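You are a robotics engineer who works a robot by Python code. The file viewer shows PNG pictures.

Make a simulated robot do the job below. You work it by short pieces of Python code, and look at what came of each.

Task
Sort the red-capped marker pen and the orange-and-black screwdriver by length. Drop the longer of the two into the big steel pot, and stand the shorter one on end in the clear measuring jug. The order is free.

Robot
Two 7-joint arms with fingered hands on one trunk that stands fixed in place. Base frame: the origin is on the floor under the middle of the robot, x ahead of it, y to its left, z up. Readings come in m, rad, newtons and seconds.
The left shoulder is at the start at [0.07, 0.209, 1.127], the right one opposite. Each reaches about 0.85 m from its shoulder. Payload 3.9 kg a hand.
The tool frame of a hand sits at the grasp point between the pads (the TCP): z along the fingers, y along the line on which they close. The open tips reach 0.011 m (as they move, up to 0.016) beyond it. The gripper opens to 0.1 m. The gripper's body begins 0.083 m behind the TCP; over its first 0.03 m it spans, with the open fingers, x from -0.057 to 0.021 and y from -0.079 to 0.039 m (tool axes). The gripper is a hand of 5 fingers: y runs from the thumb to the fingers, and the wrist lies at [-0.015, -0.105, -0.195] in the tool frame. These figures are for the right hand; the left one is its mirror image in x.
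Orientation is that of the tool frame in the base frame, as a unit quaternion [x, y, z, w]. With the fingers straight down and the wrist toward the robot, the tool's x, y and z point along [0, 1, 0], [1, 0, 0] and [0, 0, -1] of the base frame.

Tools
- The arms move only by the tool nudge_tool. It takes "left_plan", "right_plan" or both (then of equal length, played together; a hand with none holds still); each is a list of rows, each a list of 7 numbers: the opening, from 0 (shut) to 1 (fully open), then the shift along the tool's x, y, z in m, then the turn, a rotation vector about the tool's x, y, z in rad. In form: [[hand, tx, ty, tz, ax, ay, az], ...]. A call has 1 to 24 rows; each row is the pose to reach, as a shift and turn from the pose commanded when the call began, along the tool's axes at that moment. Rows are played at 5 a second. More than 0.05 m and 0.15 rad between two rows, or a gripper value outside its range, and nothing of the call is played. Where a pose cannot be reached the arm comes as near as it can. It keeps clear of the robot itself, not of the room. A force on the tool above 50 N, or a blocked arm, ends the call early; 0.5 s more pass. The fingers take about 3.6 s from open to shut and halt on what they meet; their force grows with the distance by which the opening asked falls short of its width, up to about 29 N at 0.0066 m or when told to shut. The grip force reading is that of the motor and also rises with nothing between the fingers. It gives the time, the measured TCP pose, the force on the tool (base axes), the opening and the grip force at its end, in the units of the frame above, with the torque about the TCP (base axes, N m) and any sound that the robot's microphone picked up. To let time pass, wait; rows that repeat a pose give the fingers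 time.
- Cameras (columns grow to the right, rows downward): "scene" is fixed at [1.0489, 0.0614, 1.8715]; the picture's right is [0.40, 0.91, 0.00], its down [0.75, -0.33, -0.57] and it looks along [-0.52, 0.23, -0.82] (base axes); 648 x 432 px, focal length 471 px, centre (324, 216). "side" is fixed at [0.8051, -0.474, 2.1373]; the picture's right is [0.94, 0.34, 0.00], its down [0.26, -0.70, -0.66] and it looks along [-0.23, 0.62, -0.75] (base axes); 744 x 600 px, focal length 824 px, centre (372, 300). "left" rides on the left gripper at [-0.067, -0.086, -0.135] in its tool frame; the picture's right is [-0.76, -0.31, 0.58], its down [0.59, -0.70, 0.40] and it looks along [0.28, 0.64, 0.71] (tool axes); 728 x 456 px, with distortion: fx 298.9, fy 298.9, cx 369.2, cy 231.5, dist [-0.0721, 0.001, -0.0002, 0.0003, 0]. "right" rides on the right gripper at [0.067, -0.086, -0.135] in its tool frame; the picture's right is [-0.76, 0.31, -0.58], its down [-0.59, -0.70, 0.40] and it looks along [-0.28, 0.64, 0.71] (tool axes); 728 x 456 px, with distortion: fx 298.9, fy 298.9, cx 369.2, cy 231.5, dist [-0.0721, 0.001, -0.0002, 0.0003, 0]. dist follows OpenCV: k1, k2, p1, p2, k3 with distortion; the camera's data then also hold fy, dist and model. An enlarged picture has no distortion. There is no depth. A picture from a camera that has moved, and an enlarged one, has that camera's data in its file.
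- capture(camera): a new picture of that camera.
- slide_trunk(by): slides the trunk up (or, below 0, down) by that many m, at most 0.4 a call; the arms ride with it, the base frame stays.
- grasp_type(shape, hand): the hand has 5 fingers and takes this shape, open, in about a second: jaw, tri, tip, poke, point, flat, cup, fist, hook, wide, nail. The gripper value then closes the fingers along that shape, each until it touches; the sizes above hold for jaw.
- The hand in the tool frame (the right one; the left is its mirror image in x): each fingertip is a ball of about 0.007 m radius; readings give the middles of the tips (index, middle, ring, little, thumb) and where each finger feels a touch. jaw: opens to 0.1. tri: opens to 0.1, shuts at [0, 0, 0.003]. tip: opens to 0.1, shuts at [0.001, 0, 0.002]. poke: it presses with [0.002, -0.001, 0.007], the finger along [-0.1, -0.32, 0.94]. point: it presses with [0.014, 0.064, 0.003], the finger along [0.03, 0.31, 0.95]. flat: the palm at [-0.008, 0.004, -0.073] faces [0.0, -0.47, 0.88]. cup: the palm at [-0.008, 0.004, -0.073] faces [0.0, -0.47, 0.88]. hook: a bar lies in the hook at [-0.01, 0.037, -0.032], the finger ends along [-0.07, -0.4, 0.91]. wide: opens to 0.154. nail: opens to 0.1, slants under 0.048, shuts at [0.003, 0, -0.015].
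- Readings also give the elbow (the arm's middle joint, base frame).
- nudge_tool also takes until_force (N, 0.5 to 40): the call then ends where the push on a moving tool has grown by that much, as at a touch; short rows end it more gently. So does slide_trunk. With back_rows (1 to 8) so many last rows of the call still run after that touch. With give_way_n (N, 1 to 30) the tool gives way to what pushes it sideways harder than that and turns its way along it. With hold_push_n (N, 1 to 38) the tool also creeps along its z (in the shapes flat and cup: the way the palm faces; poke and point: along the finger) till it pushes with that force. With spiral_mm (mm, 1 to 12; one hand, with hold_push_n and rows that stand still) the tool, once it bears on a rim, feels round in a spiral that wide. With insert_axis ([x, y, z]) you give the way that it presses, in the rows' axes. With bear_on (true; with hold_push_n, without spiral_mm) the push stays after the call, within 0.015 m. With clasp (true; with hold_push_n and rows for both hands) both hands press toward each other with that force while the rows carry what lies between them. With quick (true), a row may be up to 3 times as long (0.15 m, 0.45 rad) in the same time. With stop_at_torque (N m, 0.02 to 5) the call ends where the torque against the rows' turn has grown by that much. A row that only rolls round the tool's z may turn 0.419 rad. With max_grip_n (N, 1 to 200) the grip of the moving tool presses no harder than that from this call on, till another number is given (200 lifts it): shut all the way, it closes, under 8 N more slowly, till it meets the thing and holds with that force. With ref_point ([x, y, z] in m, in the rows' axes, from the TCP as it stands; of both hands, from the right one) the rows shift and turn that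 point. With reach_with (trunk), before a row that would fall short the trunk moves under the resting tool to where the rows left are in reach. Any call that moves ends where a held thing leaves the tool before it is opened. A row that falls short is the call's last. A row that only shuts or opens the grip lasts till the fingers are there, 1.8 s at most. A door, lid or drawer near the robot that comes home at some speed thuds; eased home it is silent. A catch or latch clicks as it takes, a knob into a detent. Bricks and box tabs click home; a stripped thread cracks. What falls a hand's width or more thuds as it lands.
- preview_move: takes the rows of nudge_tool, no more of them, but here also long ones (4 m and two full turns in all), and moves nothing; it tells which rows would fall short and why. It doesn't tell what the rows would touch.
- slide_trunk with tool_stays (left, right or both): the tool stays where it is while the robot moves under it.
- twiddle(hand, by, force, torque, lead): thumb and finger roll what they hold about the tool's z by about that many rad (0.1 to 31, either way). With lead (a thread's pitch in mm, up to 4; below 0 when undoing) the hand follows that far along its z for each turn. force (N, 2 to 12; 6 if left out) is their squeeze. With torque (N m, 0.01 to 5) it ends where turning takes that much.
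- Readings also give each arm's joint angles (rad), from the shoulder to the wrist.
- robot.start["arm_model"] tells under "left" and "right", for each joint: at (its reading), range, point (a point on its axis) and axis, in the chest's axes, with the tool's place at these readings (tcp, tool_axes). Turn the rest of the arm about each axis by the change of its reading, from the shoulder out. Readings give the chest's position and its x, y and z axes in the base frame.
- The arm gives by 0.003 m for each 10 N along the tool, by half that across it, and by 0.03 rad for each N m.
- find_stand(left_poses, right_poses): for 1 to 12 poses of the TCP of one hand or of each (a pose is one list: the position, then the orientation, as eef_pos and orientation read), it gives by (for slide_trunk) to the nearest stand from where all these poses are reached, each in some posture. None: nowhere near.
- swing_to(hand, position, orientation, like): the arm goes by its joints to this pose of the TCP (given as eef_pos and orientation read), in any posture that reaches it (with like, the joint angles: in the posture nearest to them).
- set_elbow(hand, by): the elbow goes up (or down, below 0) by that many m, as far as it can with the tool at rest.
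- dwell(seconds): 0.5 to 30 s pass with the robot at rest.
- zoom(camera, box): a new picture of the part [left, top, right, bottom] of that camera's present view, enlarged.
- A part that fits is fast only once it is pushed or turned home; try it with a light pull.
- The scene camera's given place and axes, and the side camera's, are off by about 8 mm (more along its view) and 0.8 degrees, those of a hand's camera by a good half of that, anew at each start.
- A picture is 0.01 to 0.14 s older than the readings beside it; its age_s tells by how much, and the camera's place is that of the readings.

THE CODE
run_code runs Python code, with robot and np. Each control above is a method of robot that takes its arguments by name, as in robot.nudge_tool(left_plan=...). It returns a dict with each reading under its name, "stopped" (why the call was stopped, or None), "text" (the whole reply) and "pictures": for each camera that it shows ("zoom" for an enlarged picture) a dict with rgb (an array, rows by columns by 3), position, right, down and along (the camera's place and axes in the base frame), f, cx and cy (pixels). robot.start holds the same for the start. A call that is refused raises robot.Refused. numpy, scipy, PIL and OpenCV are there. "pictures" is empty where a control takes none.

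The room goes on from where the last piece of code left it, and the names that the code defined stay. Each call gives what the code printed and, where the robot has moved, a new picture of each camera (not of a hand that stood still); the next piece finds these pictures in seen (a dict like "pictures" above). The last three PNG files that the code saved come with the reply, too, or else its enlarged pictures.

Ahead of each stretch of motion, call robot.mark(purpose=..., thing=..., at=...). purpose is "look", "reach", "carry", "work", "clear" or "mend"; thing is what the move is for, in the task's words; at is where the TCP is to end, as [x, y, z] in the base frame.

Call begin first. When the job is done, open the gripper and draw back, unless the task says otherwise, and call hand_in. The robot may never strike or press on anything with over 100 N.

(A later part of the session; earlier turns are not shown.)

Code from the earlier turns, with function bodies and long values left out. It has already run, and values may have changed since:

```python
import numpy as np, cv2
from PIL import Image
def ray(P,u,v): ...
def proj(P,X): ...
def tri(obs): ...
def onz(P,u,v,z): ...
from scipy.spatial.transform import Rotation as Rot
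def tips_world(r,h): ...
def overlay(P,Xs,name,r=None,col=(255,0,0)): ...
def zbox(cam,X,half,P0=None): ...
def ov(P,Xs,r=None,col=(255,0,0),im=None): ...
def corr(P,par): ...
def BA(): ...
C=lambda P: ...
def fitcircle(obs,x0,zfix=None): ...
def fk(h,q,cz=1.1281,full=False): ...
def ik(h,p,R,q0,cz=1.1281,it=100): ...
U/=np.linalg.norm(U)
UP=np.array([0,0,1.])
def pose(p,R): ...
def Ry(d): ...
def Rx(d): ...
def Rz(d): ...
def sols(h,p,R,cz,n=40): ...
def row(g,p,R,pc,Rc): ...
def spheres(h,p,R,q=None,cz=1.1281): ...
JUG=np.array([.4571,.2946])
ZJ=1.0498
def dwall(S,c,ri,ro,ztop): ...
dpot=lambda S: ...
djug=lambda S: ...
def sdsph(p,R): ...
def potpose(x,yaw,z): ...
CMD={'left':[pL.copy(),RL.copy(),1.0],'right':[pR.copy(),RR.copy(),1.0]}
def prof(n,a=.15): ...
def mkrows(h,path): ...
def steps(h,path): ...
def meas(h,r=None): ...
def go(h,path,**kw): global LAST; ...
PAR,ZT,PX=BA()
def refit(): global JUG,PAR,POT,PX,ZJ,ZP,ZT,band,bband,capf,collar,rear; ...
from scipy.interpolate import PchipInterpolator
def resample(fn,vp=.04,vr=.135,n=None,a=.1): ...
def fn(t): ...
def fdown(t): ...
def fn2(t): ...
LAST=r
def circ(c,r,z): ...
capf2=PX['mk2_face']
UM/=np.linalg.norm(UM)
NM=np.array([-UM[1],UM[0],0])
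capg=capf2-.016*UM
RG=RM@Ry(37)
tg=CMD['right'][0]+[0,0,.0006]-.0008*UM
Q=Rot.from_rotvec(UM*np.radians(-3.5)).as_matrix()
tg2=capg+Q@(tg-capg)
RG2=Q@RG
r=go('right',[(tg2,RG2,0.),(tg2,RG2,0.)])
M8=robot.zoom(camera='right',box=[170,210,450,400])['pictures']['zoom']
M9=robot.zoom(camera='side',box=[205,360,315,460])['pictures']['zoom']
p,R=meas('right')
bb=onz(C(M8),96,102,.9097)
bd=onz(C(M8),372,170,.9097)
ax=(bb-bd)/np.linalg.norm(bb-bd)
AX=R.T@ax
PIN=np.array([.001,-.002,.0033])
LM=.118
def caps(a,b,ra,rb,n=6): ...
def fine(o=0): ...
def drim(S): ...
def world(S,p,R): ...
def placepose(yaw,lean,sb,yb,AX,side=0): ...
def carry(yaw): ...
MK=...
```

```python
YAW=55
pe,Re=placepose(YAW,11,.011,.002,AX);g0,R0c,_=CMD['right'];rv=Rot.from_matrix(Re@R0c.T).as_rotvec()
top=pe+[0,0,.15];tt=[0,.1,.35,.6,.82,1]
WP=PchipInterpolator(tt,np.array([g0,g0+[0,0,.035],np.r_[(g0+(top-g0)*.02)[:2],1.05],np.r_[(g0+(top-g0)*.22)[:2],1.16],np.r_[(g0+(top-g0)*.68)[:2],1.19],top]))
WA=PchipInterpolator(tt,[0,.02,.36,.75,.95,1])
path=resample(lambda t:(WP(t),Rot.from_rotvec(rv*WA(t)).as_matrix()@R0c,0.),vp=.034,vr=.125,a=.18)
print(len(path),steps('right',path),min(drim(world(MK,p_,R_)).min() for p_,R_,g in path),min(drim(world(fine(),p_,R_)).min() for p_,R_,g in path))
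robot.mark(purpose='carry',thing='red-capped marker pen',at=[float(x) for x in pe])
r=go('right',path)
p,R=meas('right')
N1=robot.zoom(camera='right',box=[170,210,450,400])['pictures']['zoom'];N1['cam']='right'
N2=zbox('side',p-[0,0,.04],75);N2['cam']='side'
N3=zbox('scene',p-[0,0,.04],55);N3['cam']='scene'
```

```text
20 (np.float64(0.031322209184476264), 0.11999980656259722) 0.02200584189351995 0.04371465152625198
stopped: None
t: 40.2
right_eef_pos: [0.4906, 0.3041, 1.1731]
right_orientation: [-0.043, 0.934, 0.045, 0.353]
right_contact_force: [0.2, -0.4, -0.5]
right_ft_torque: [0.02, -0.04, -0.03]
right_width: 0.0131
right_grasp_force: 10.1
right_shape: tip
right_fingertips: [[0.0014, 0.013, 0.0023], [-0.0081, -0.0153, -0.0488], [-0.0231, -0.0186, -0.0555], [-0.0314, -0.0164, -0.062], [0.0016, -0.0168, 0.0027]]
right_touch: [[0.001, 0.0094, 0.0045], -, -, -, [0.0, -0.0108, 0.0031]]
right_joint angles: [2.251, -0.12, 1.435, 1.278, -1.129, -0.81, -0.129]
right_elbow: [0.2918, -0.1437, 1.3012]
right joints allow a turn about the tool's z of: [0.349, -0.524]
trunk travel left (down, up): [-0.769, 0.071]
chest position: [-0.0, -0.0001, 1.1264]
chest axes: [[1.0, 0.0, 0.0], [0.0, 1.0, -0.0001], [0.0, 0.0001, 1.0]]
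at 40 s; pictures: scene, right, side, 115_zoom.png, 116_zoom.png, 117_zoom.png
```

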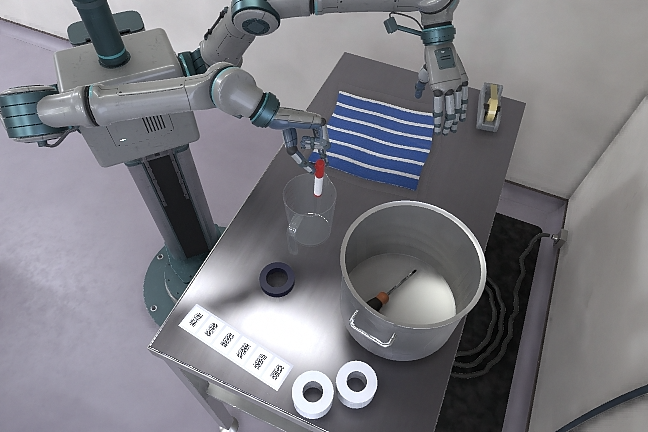

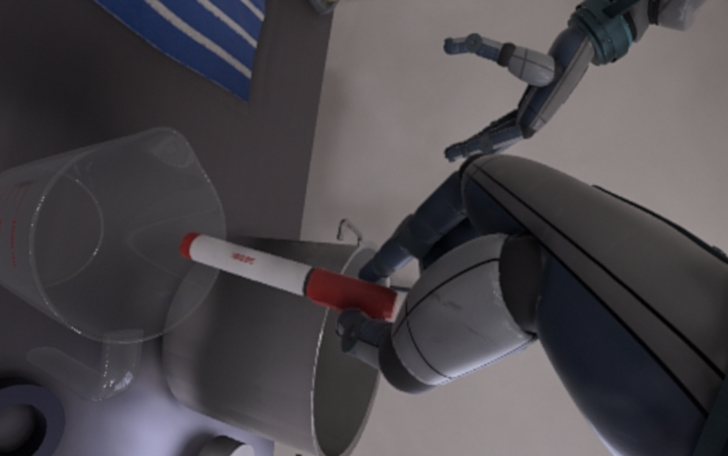

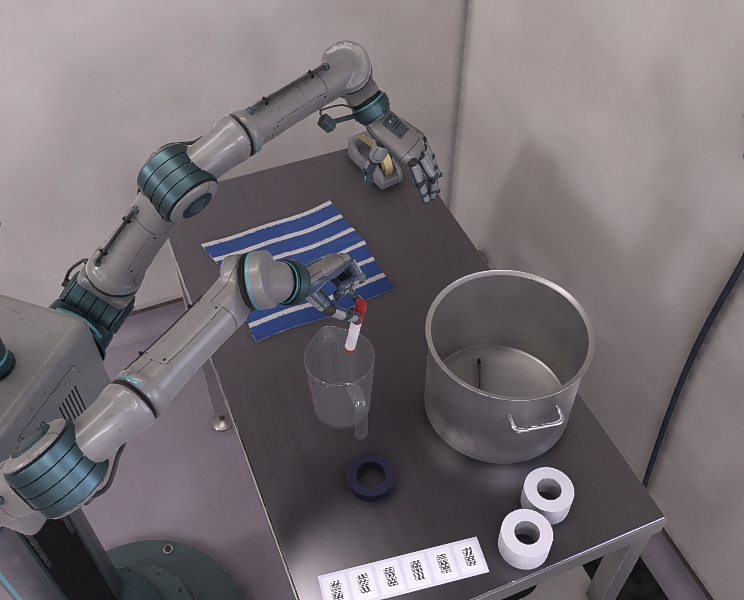

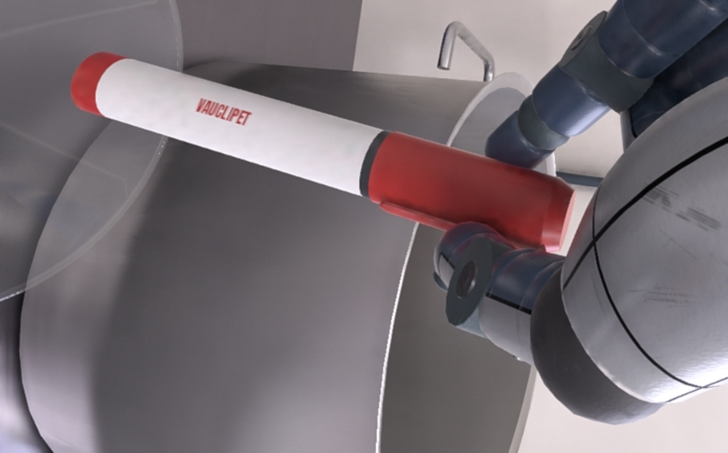

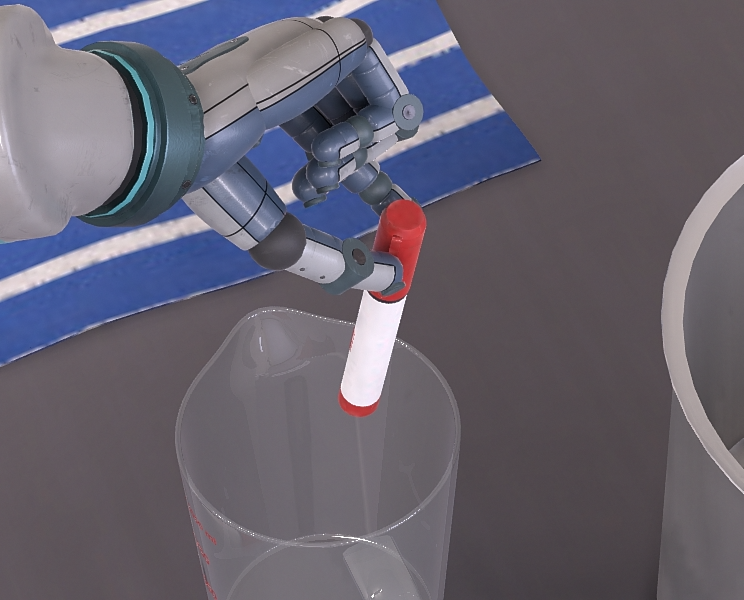

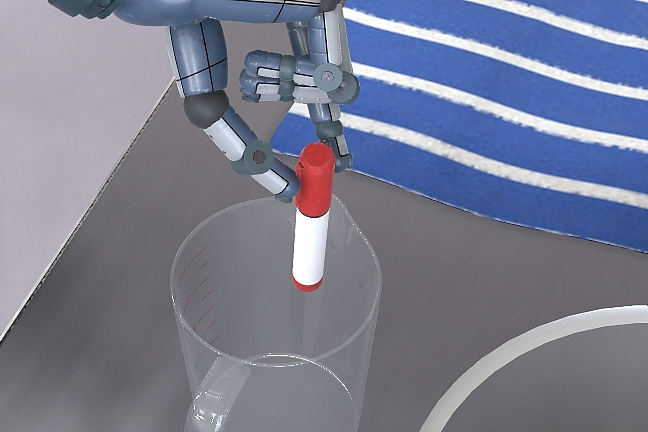

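```python
o={'bband':[(N1,115,88),(N2,360,390),(N3,308,272)],'band':[(N1,375,163),(N2,389,286),(N3,313,205)],'face':[(N1,566,217),(N2,405,214),(N3,317,155)],
'thMCP':[(N1,590,365),(N2,278,240),(N3,207,107)],'thDIPdisc':[(N2,358,256),(N3,257,157)],'thbase':[(N2,218,182),(N3,195,25)],'idxDIP':[(N1,545,118),(N2,375,187),(N3,329,131)]}
T={}
for k,v in o.items():
    X,e=tri([(C(P),a,b) for P,a,b in v]);T[k]=R.T@(X-p);print(k,X,T[k],e)
AX2=T['bband']-T['face'];print(np.linalg.norm(AX2));AX2/=np.linalg.norm(AX2);print(AX2,np.degrees(np.arccos(-(R@AX2)[2])))
ims=[]
for Z in (N2,N3):
    im=Z['rgb'].copy()
    for s in world(fine(),p,R): im=ov(C(Z),[s[:3]],s[3],im=im,col=(0,255,0))
    im=ov(C(Z),list(circ(JUG,.0597,ZJ)),im=im);ims.append(im)
Image.fromarray(ims[0]).save('a.png');Image.fromarray(ims[1]).save('b.png')
N4=robot.zoom(camera='right',box=[0,110,260,410])['pictures']['zoom'];N4['cam']='right'
Image.fromarray(ov(C(N4),list(circ(JUG,.0597,ZJ))+list(circ(JUG,.0465,ZT+.004)))).save('c.png')
```

```text
bband [0.473  0.3103 1.0622] [0.0864 0.0021 0.072 ] [0.0016, 0.0007, 0.0013]
band [0.4882 0.3071 1.1395] [0.0239 0.0014 0.0239] [0.0009, 0.001, 0.0011]
face [0.4967 0.3052 1.1884] [-0.0147  0.0012 -0.0073] [0.0009, 0.0008, 0.0012]
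thMCP [0.4636 0.2594 1.2078] [-0.0006 -0.0395 -0.0488] [0.0042, 0.0015, 0.0028]
thDIPdisc [0.4891 0.2761 1.1932] [-0.0109 -0.0266 -0.0192] [0.0005, 0.0005]
thbase [0.4377 0.2645 1.2345] [ 0.0007 -0.0301 -0.085 ] [0.0049, 0.0049]
idxDIP [0.479  0.3195 1.1818] [ 0.0021  0.0171 -0.0124] [0.0009, 0.0006, 0.0009]
0.12852448850460527
[0.7866 0.0071 0.6174] 10.861652270483134
at 40 s; pictures: a.png, b.png, c.png
```

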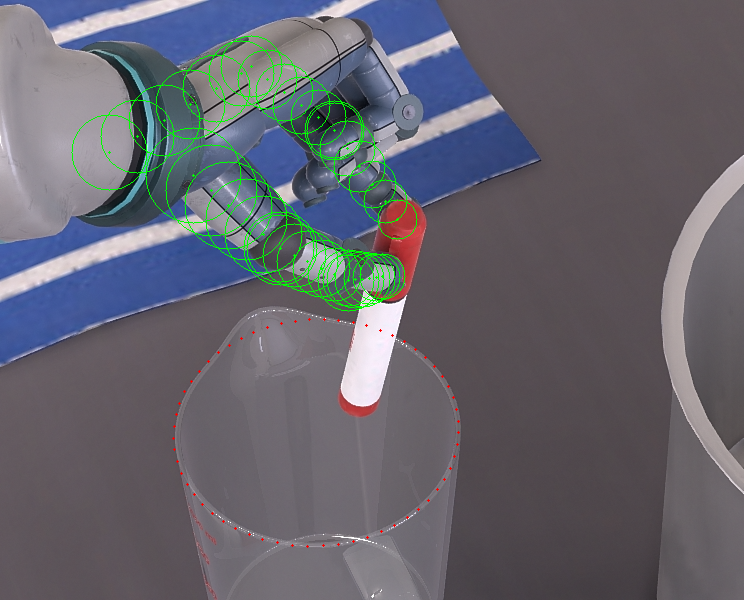

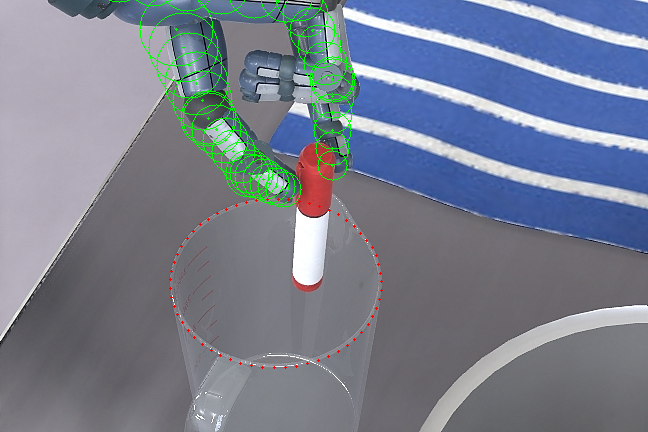

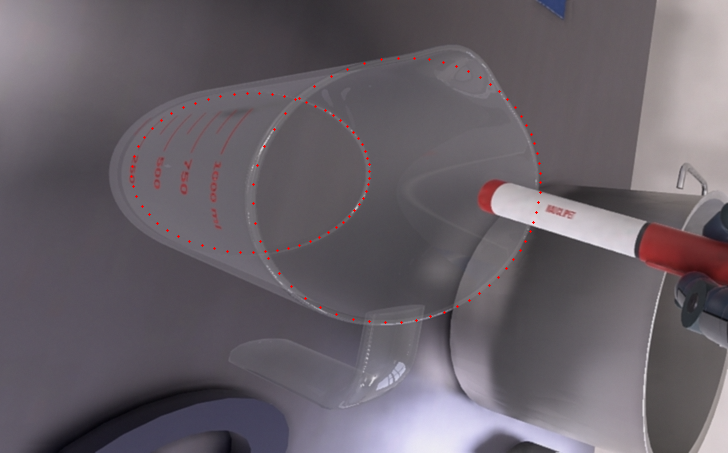

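```python
PIN=np.array([.001,-.001,.0035]);LM=.1175
pe,Re=placepose(YAW,12,.006,.001,AX2)
print(pe,[(drim(world(fine(o),pe,Re)).min().round(4),drim(world(fine(o),pe,Re)).argmin()) for o in (0,.005)],drim(spheres('right',pe,Re))[[0,1,2,8]])
off=p-CMD['right'][0];print('off',off)
p0,R0c,_=CMD['right'];rv=Rot.from_matrix(Re@R0c.T).as_rotvec();t1=pe+[0,0,.009]
path=[(p0+(t1-p0)*np.array([min(1,1.5*s),min(1,1.5*s),s]),Rot.from_rotvec(rv*min(1,1.5*s)).as_matrix()@R0c,0.) for s in (.08,.25,.45,.64,.79,.9,.965,1)]
robot.mark(purpose='carry',thing='red-capped marker pen',at=[float(x) for x in pe])
r=go('right',path)
p,R=meas('right');off=p-t1;print('off',off)
if not r['stopped'] and np.linalg.norm(r['right_contact_force'])<2 and np.linalg.norm(off)<.005:
    t2=pe-off*.8
    r=go('right',[(t2+[0,0,dz],Re,0.) for dz in (.0055,.0025,.0005,-.001)],until_force=1.5)
p,R=meas('right');print('to plan',p-pe)
N1=robot.zoom(camera='right',box=[110,130,520,440])['pictures']['zoom'];N1['cam']='right'
N2=zbox('side',p-[0.02,0,.04],75);N2['cam']='side'
N3=zbox('scene',p-[0.02,0,.04],55);N3['cam']='scene'
```

```text
[0.4868 0.303  1.0241] [(np.float64(0.009), np.int64(23)), (np.float64(0.0049), np.int64(23))] [0.1085 0.0657 0.034  0.0714]
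off [ 0.0009 -0.0011 -0.0017]
stopped: None
t: 42.2
right_eef_pos: [0.4873, 0.3015, 1.0299]
right_orientation: [-0.061, 0.938, 0.019, 0.342]
right_contact_force: [0.6, 0.0, -1.3]
right_ft_torque: [-0.05, 0.04, 0.03]
right_width: 0.0132
right_grasp_force: 9.8
right_shape: tip
right_fingertips: [[0.0014, 0.013, 0.0023], [-0.0081, -0.0153, -0.0488], [-0.0231, -0.0186, -0.0555], [-0.0314, -0.0164, -0.062], [0.0016, -0.0168, 0.0027]]
right_touch: [[0.0009, 0.0095, 0.0041], -, -, -, [0.0001, -0.0109, 0.0035]]
right_joint angles: [2.175, -0.173, 1.206, 1.442, -1.438, -0.569, 0.084]
right_elbow: [0.3051, -0.1322, 1.2785]
right joints allow a turn about the tool's z of: [0.0, -0.698]
trunk travel left (down, up): [-0.769, 0.071]
chest position: [0.0001, -0.0002, 1.1265]
chest axes: [[1.0, 0.0, -0.0001], [0.0, 1.0, 0.0], [0.0001, 0.0, 1.0]]
off [ 0.0005 -0.0015 -0.0032]
stopped: None
t: 43.3
right_eef_pos: [0.4873, 0.3038, 1.0248]
right_orientation: [-0.061, 0.938, 0.02, 0.342]
right_contact_force: [-1.0, 0.3, -0.6]
right_ft_torque: [-0.03, 0.05, 0.0]
right_width: 0.0132
right_grasp_force: 10.1
right_shape: tip
right_fingertips: [[0.0014, 0.013, 0.0023], [-0.0081, -0.0153, -0.0488], [-0.0231, -0.0186, -0.0555], [-0.0314, -0.0164, -0.062], [0.0016, -0.0168, 0.0027]]
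right_touch: [[0.0005, 0.0093, 0.0033], -, -, -, [0.0007, -0.0107, 0.0032]]
right_joint angles: [2.173, -0.183, 1.194, 1.438, -1.456, -0.555, 0.099]
right_elbow: [0.3074, -0.128, 1.2761]
right joints allow a turn about the tool's z of: [0.0, -0.698]
trunk travel left (down, up): [-0.769, 0.071]
chest position: [-0.0, -0.0002, 1.1265]
chest axes: [[1.0, 0.0, 0.0], [0.0, 1.0, 0.0], [0.0, 0.0, 1.0]]
to plan [0.0005 0.0008 0.0007]
at 43 s; pictures: scene, right, side, 122_zoom.png, 123_zoom.png, 124_zoom.png
```

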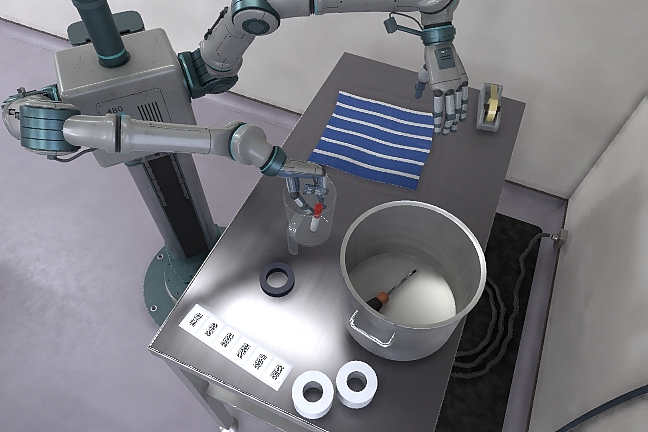

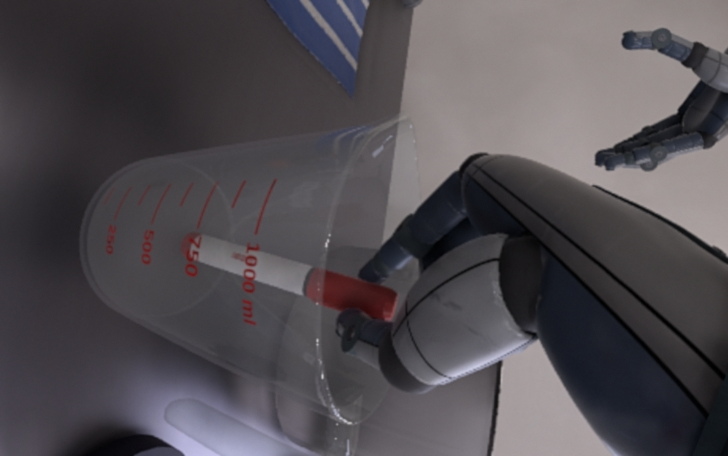

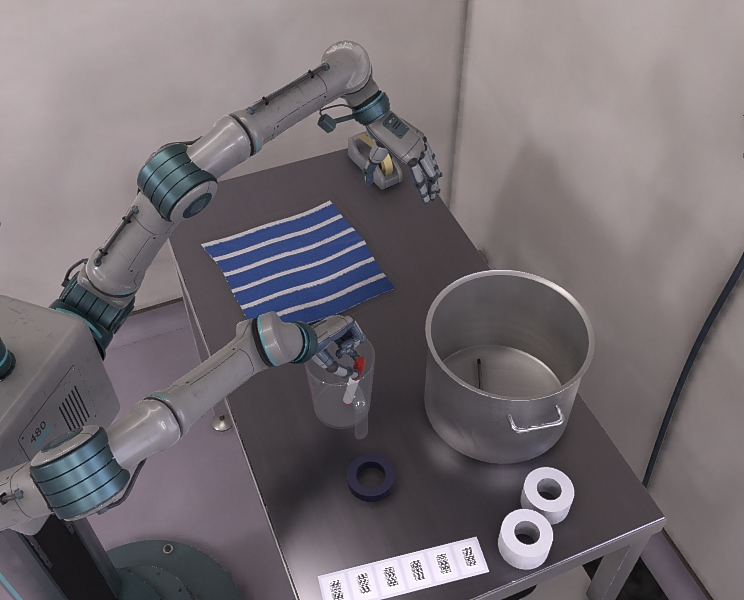

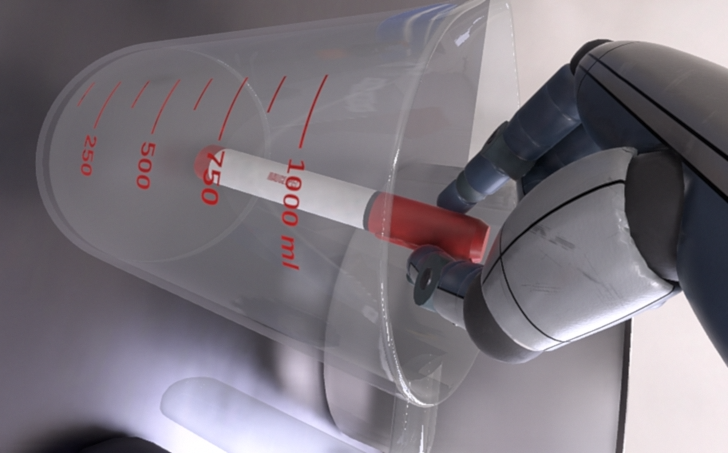

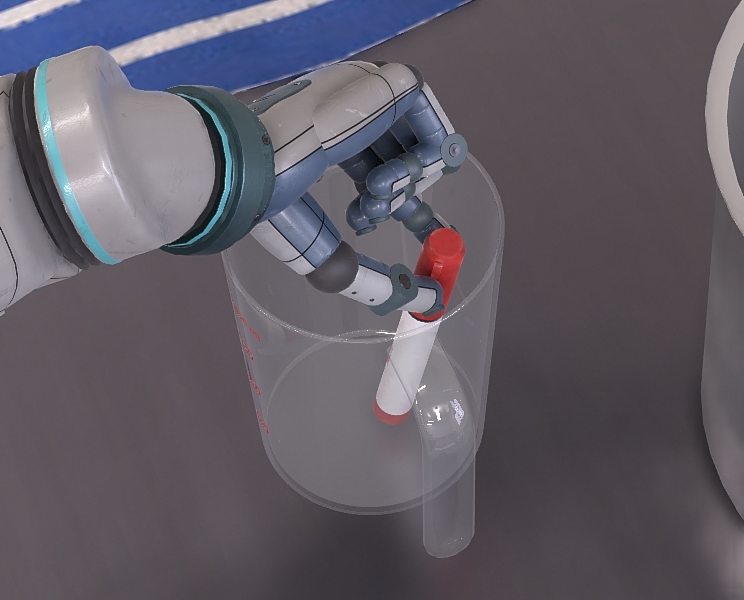

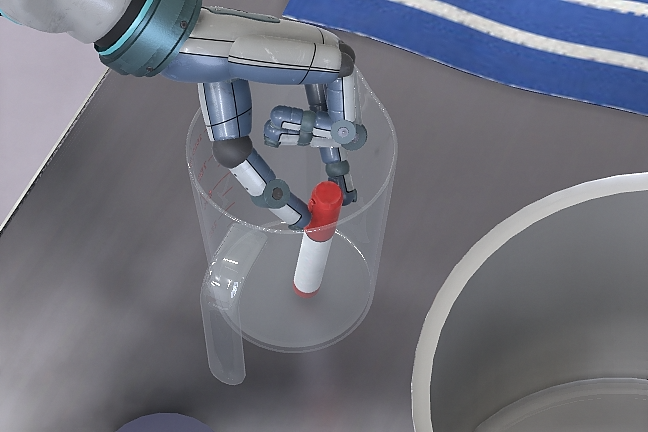

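```python
c=CMD['right'][0]
r=go('right',[(c+[0,0,-dz],Re,0.) for dz in (.001,.002,.003,.004)],until_force=1.5)
p,R=meas('right');print('to plan',p-pe)
```

```text
stopped: stopped in row 4 (right hand): the force on the tool changed by as much as was asked; the commanded pose now lies on the row's line, as far along as the tool got
t: 44.8
right_eef_pos: [0.4873, 0.3044, 1.0236]
right_orientation: [-0.061, 0.938, 0.019, 0.342]
right_contact_force: [-0.3, -0.2, 0.7]
right_ft_torque: [0.01, 0.0, 0.01]
right_width: 0.0132
right_grasp_force: 9.6
right_shape: tip
right_fingertips: [[0.0014, 0.013, 0.0023], [-0.0081, -0.0153, -0.0488], [-0.0231, -0.0186, -0.0555], [-0.0314, -0.0164, -0.062], [0.0016, -0.0168, 0.0027]]
right_touch: [[-0.0003, 0.0095, 0.0044], -, -, -, [0.0002, -0.0111, 0.0025]]
right_joint angles: [2.173, -0.185, 1.189, 1.44, -1.463, -0.548, 0.105]
right_elbow: [0.3033, -0.1289, 1.2759]
right joints allow a turn about the tool's z of: [0.0, -0.698]
trunk travel left (down, up): [-0.769, 0.071]
chest position: [-0.0, -0.0002, 1.1264]
chest axes: [[1.0, 0.0, 0.0], [0.0, 1.0, 0.0], [0.0, 0.0, 1.0]]
stopped in row 4 (right hand): the force on the tool changed by as much as was asked; the commanded pose now lies on the row's line, as far along as the tool got
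to plan [ 0.0005  0.0014 -0.0005]
at 45 s; pictures: scene, side
```

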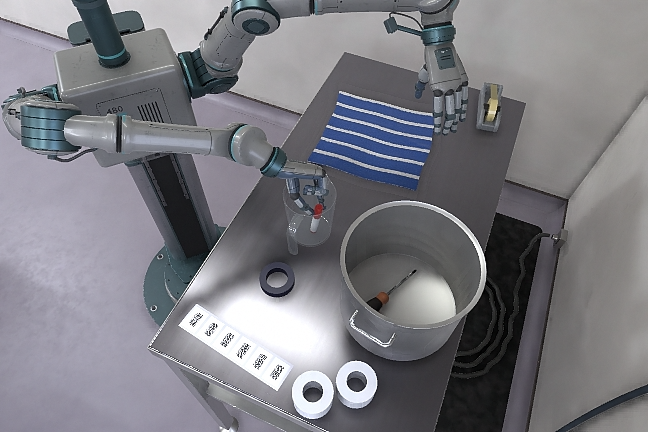

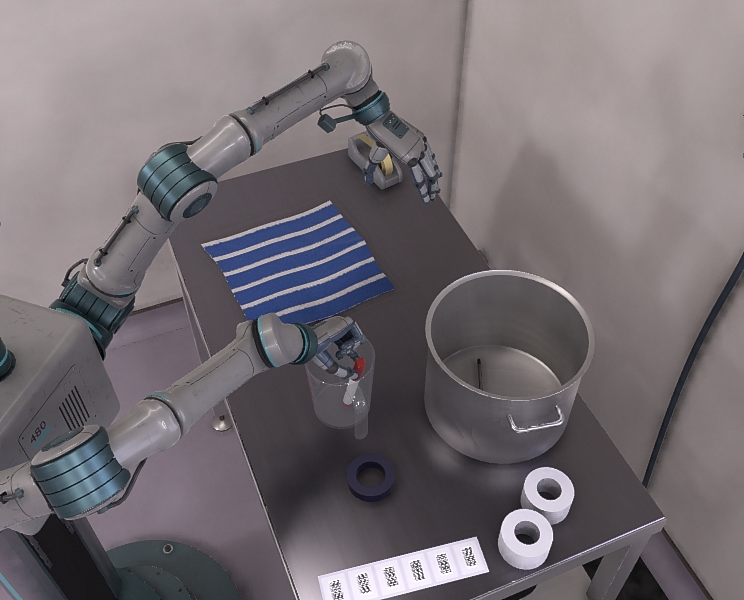

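```python
robot.mark(purpose='clear',thing='red-capped marker pen',at=[.43,.19,1.19])
r=go('right',[(CMD['right'][0],CMD['right'][1],.31)])
p,R=meas('right')
N1=robot.zoom(camera='right',box=[110,130,520,440])['pictures']['zoom'];N1['cam']='right'
N2=zbox('side',p-[0.02,0,.04],75);N2['cam']='side'
N3=zbox('scene',p-[0.02,0,.04],55);N3['cam']='scene'
```

```text
stopped: None
t: 46.3
right_eef_pos: [0.4875, 0.3044, 1.0234]
right_orientation: [-0.061, 0.938, 0.019, 0.342]
right_contact_force: [-0.3, 0.3, -0.3]
right_mean force: [0.07, 0.09, 0.33]
right_ft_torque: [0.01, -0.01, 0.01]
right_width: 0.0296
right_grasp_force: 0.1
right_shape: tip
right_fingertips: [[0.0004, 0.0229, 0.0041], [-0.0077, -0.0118, -0.0334], [-0.0245, -0.017, -0.042], [-0.0331, -0.0162, -0.0494], [-0.0002, -0.024, 0.003]]
right_joint angles: [2.173, -0.185, 1.187, 1.44, -1.463, -0.548, 0.105]
right_elbow: [0.309, -0.1294, 1.2743]
right joints allow a turn about the tool's z of: [0.0, -0.698]
trunk travel left (down, up): [-0.769, 0.071]
chest position: [-0.0, -0.0002, 1.1265]
chest axes: [[1.0, 0.0, 0.0], [0.0, 1.0, 0.0], [0.0, 0.0, 1.0]]
at 46 s; pictures: scene, right, side, 129_zoom.png, 130_zoom.png, 131_zoom.png
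```

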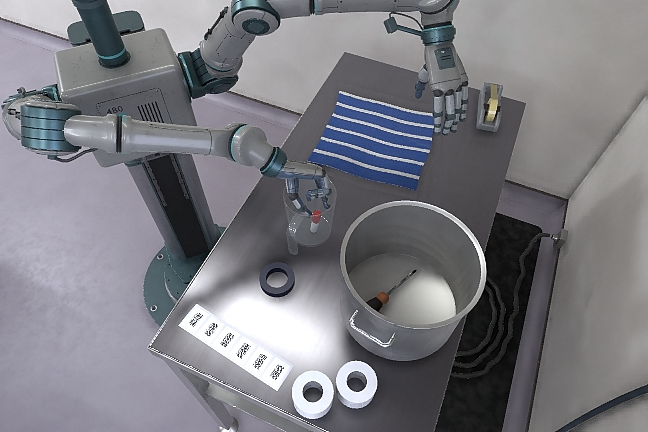

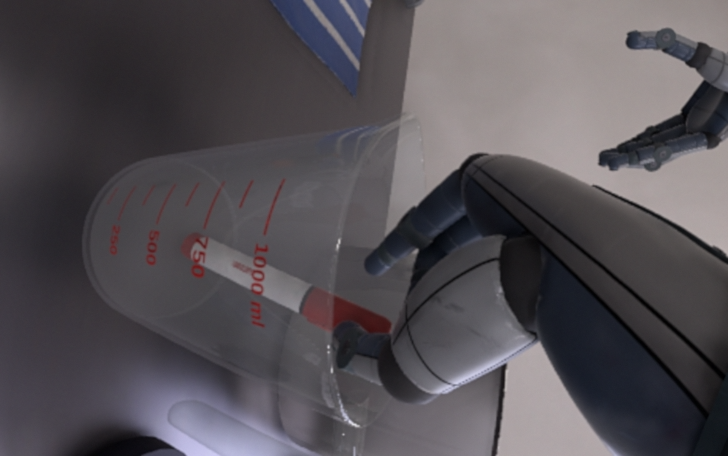

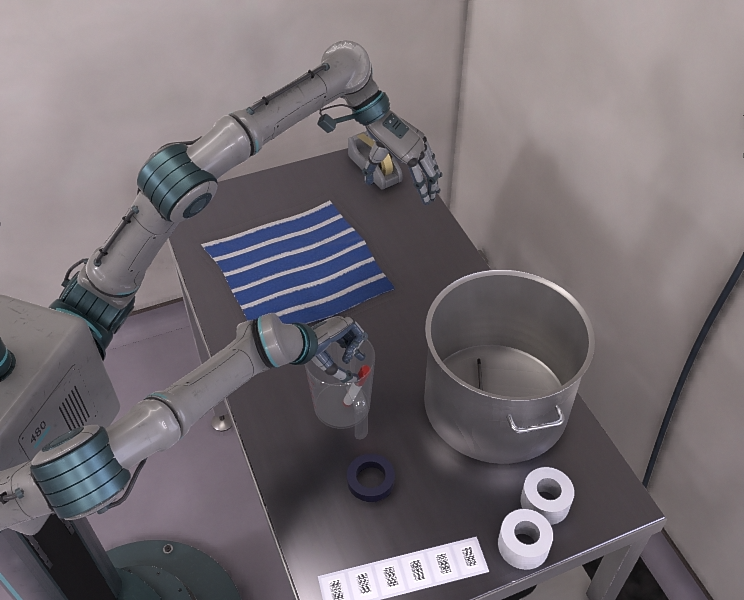

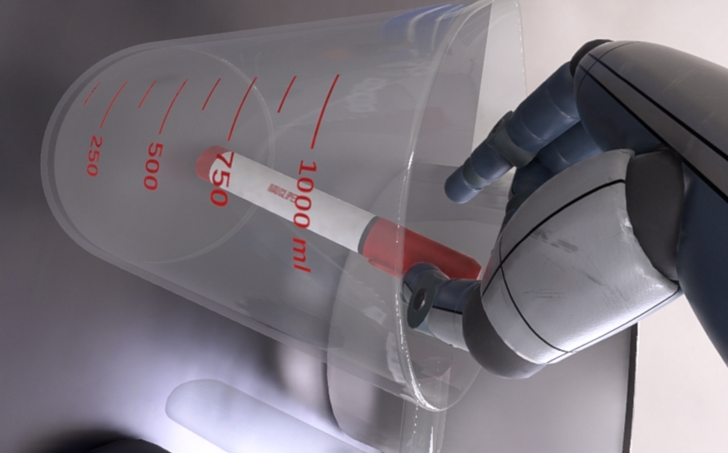

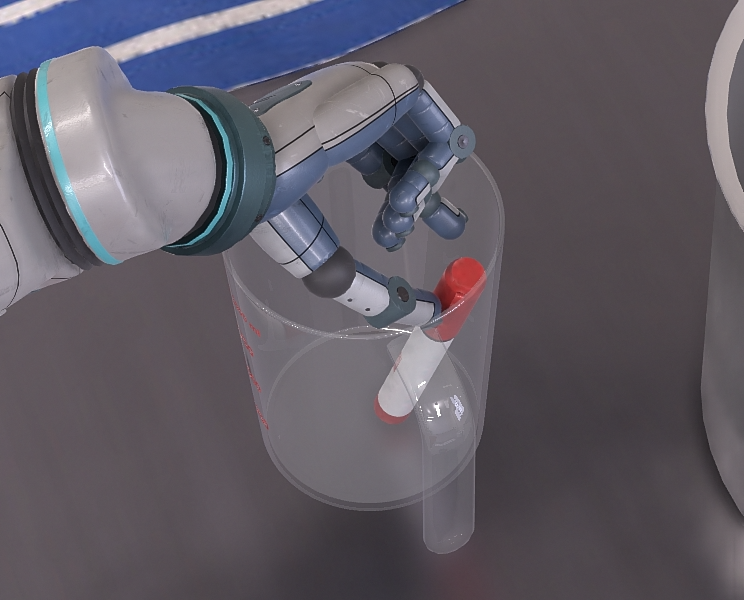

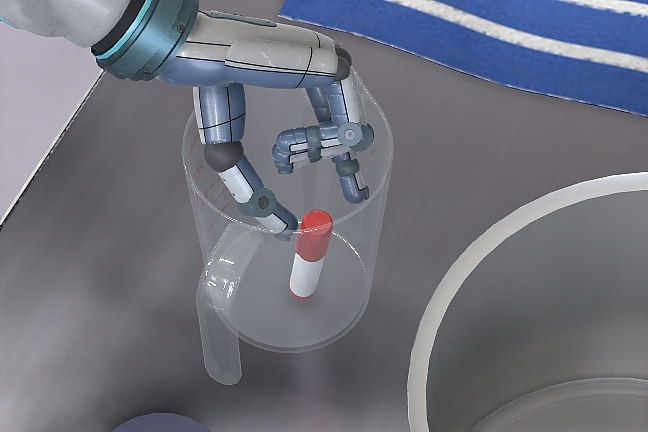

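```python
e=Rz(YAW)@U;yv=np.cross(UP,e);c,Rc,_=CMD['right']
tt=[0,.12,.3,.6,1];end=np.array([.43,.19,1.19])
WP=PchipInterpolator(tt,np.array([c,c+.02*UP-.009*e+.001*yv,c+.055*UP-.021*e,c+.115*UP-.043*e-.025*yv,end]))
path=resample(lambda t:(WP(t),Rc,float(np.interp(t,[0,.35,1],[.31,.31,1]))),vp=.026,a=.25)
print(len(path),[drim(world(fine(.008),p_,R_)).min().round(3) for p_,R_,g in path])
pv=robot.preview_move(right_plan=mkrows('right',path));print(pv['text'])
if pv['text'].startswith('every row'):
    r=go('right',path)
    F1=robot.zoom(camera='side',box=[230,295,410,475])['pictures']['zoom'];F1['cam']='side'
    F2=robot.zoom(camera='scene',box=[235,135,355,255])['pictures']['zoom'];F2['cam']='scene'
    F3=robot.zoom(camera='scene',box=[320,190,500,370])['pictures']['zoom']
```

```text
12 [np.float64(0.005), np.float64(0.008), np.float64(0.02), np.float64(0.039), np.float64(0.056), np.float64(0.073), np.float64(0.091), np.float64(0.108), np.float64(0.119), np.float64(0.128), np.float64(0.134), np.float64(0.137)]
every row is in reach
right fingertips at the last pose, as now bent (base frame): [[0.43, 0.213, 1.186], [0.417, 0.176, 1.22], [0.424, 0.172, 1.237], [0.426, 0.173, 1.249], [0.435, 0.166, 1.187]]
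stopped: None
t: 49.2
right_eef_pos: [0.4295, 0.189, 1.1894]
right_orientation: [-0.061, 0.938, 0.02, 0.342]
right_contact_force: [-0.9, 0.3, -0.5]
right_ft_torque: [-0.05, 0.01, -0.01]
right_width: 0.0994
right_grasp_force: 0.0
right_shape: tip
right_fingertips: [[0.0013, 0.0555, -0.0012], [-0.0077, -0.0118, -0.0334], [-0.0238, -0.016, -0.0407], [-0.0344, -0.0164, -0.0486], [0.0001, -0.0583, 0.0029]]
right_joint angles: [2.402, 0.279, 1.452, 1.777, -1.052, -0.881, -0.042]
right_elbow: [0.2645, -0.2639, 1.3323]
right joints allow a turn about the tool's z of: [1.92, -1.571]
trunk travel left (down, up): [-0.769, 0.071]
chest position: [-0.0, -0.0002, 1.1269]
chest axes: [[1.0, 0.0, 0.0], [0.0, 1.0, 0.0], [0.0, 0.0, 1.0]]
at 49 s; pictures: scene, right, side, 135_zoom.png, 136_zoom.png, 137_zoom.png
```

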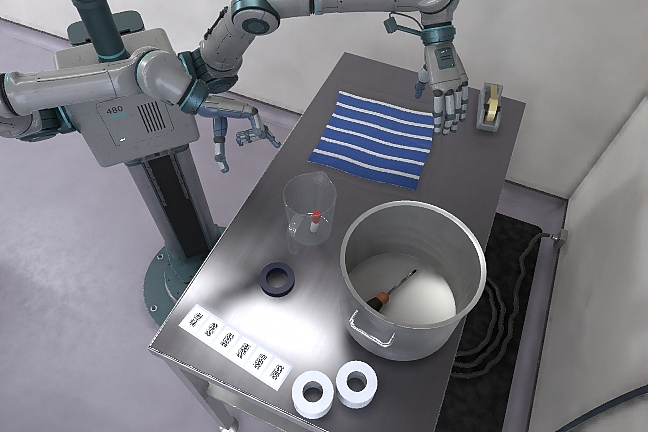

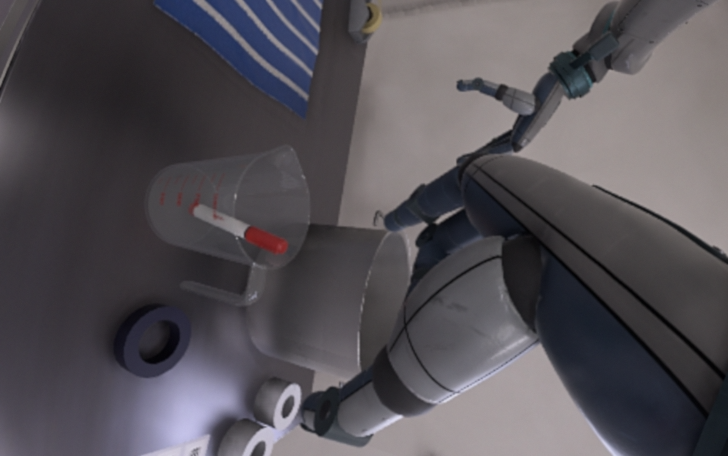

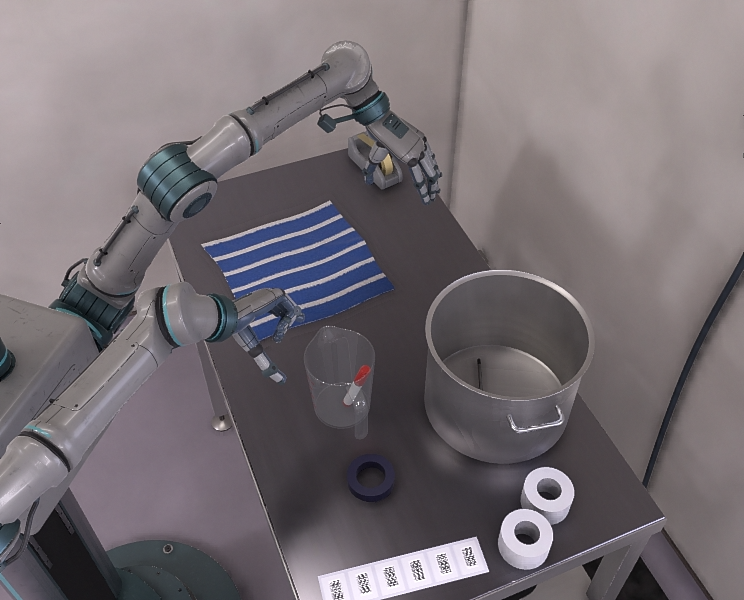

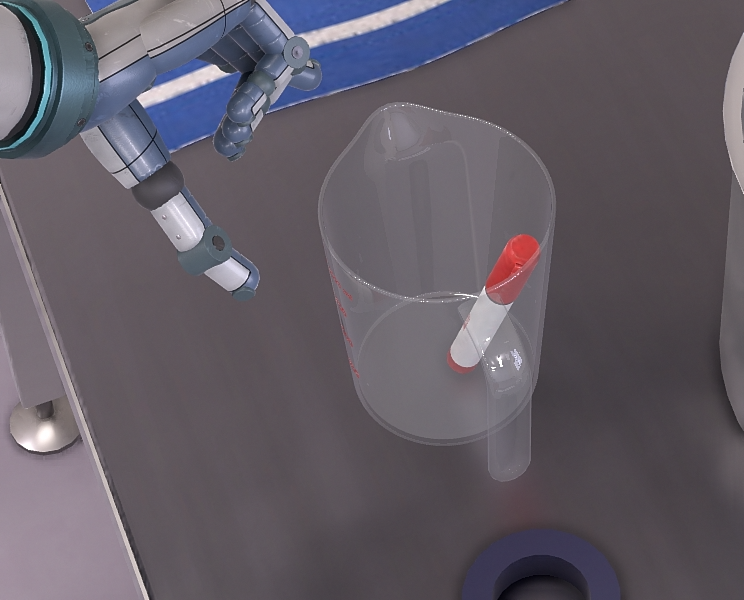

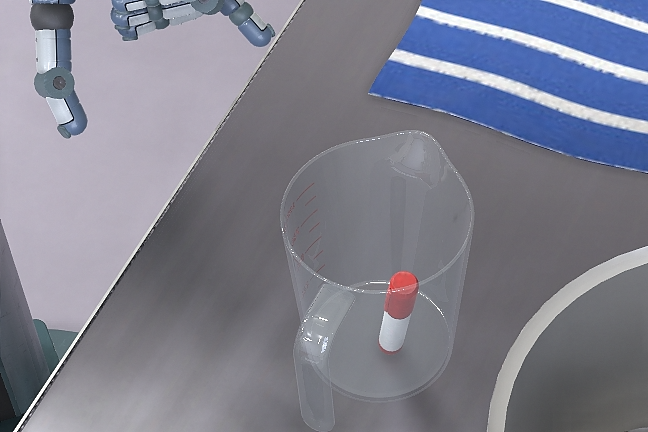

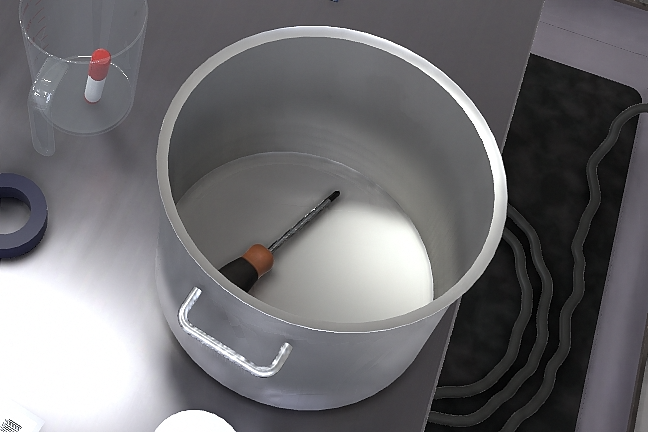

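```python
a,e1=tri([(C(F1),523,247),(C(F2),403,283)]);b,e2=tri([(C(F1),462,361),(C(F2),391,343)])
a0,_=tri([(C(N2),467,273),(C(N3),317,223)])
print(a,b,'lean',np.degrees(np.arccos((a-b)[2]/np.linalg.norm(a-b))),'len',np.linalg.norm(a-b),'top moved since release',np.linalg.norm(a-a0))
F4=robot.zoom(camera='side',box=[230,295,410,475])['pictures']['zoom']
print(np.abs(cv2.GaussianBlur(F4['rgb'].astype(float)-F1['rgb'],(0,0),2))[220:390,430:560].max())
```

```text
[0.5065 0.2941 1.0356] [0.4665 0.3026 0.9046] lean 17.326509461866173 len 0.13729737610490714 top moved since release 0.0008003164662024975
1.1013834699363168
at 49 s; pictures: 139_zoom.png
```

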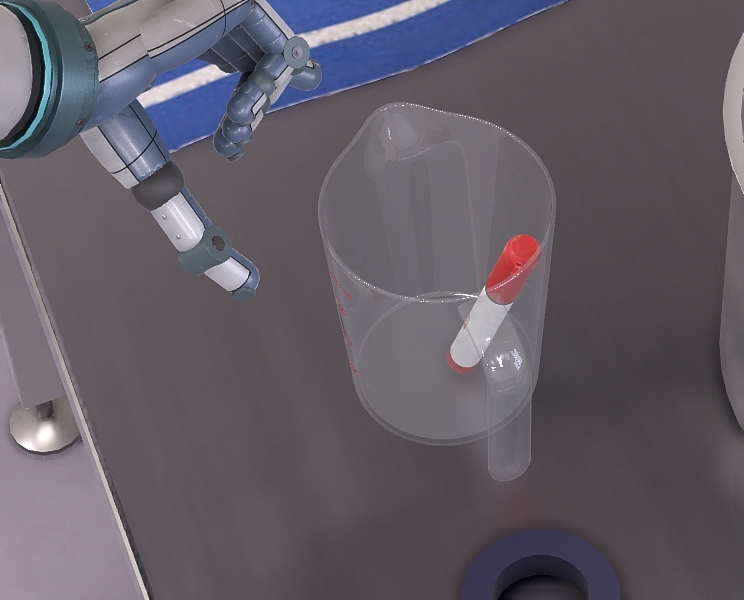

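Request:
hand_in()

```text
Handed in.
```

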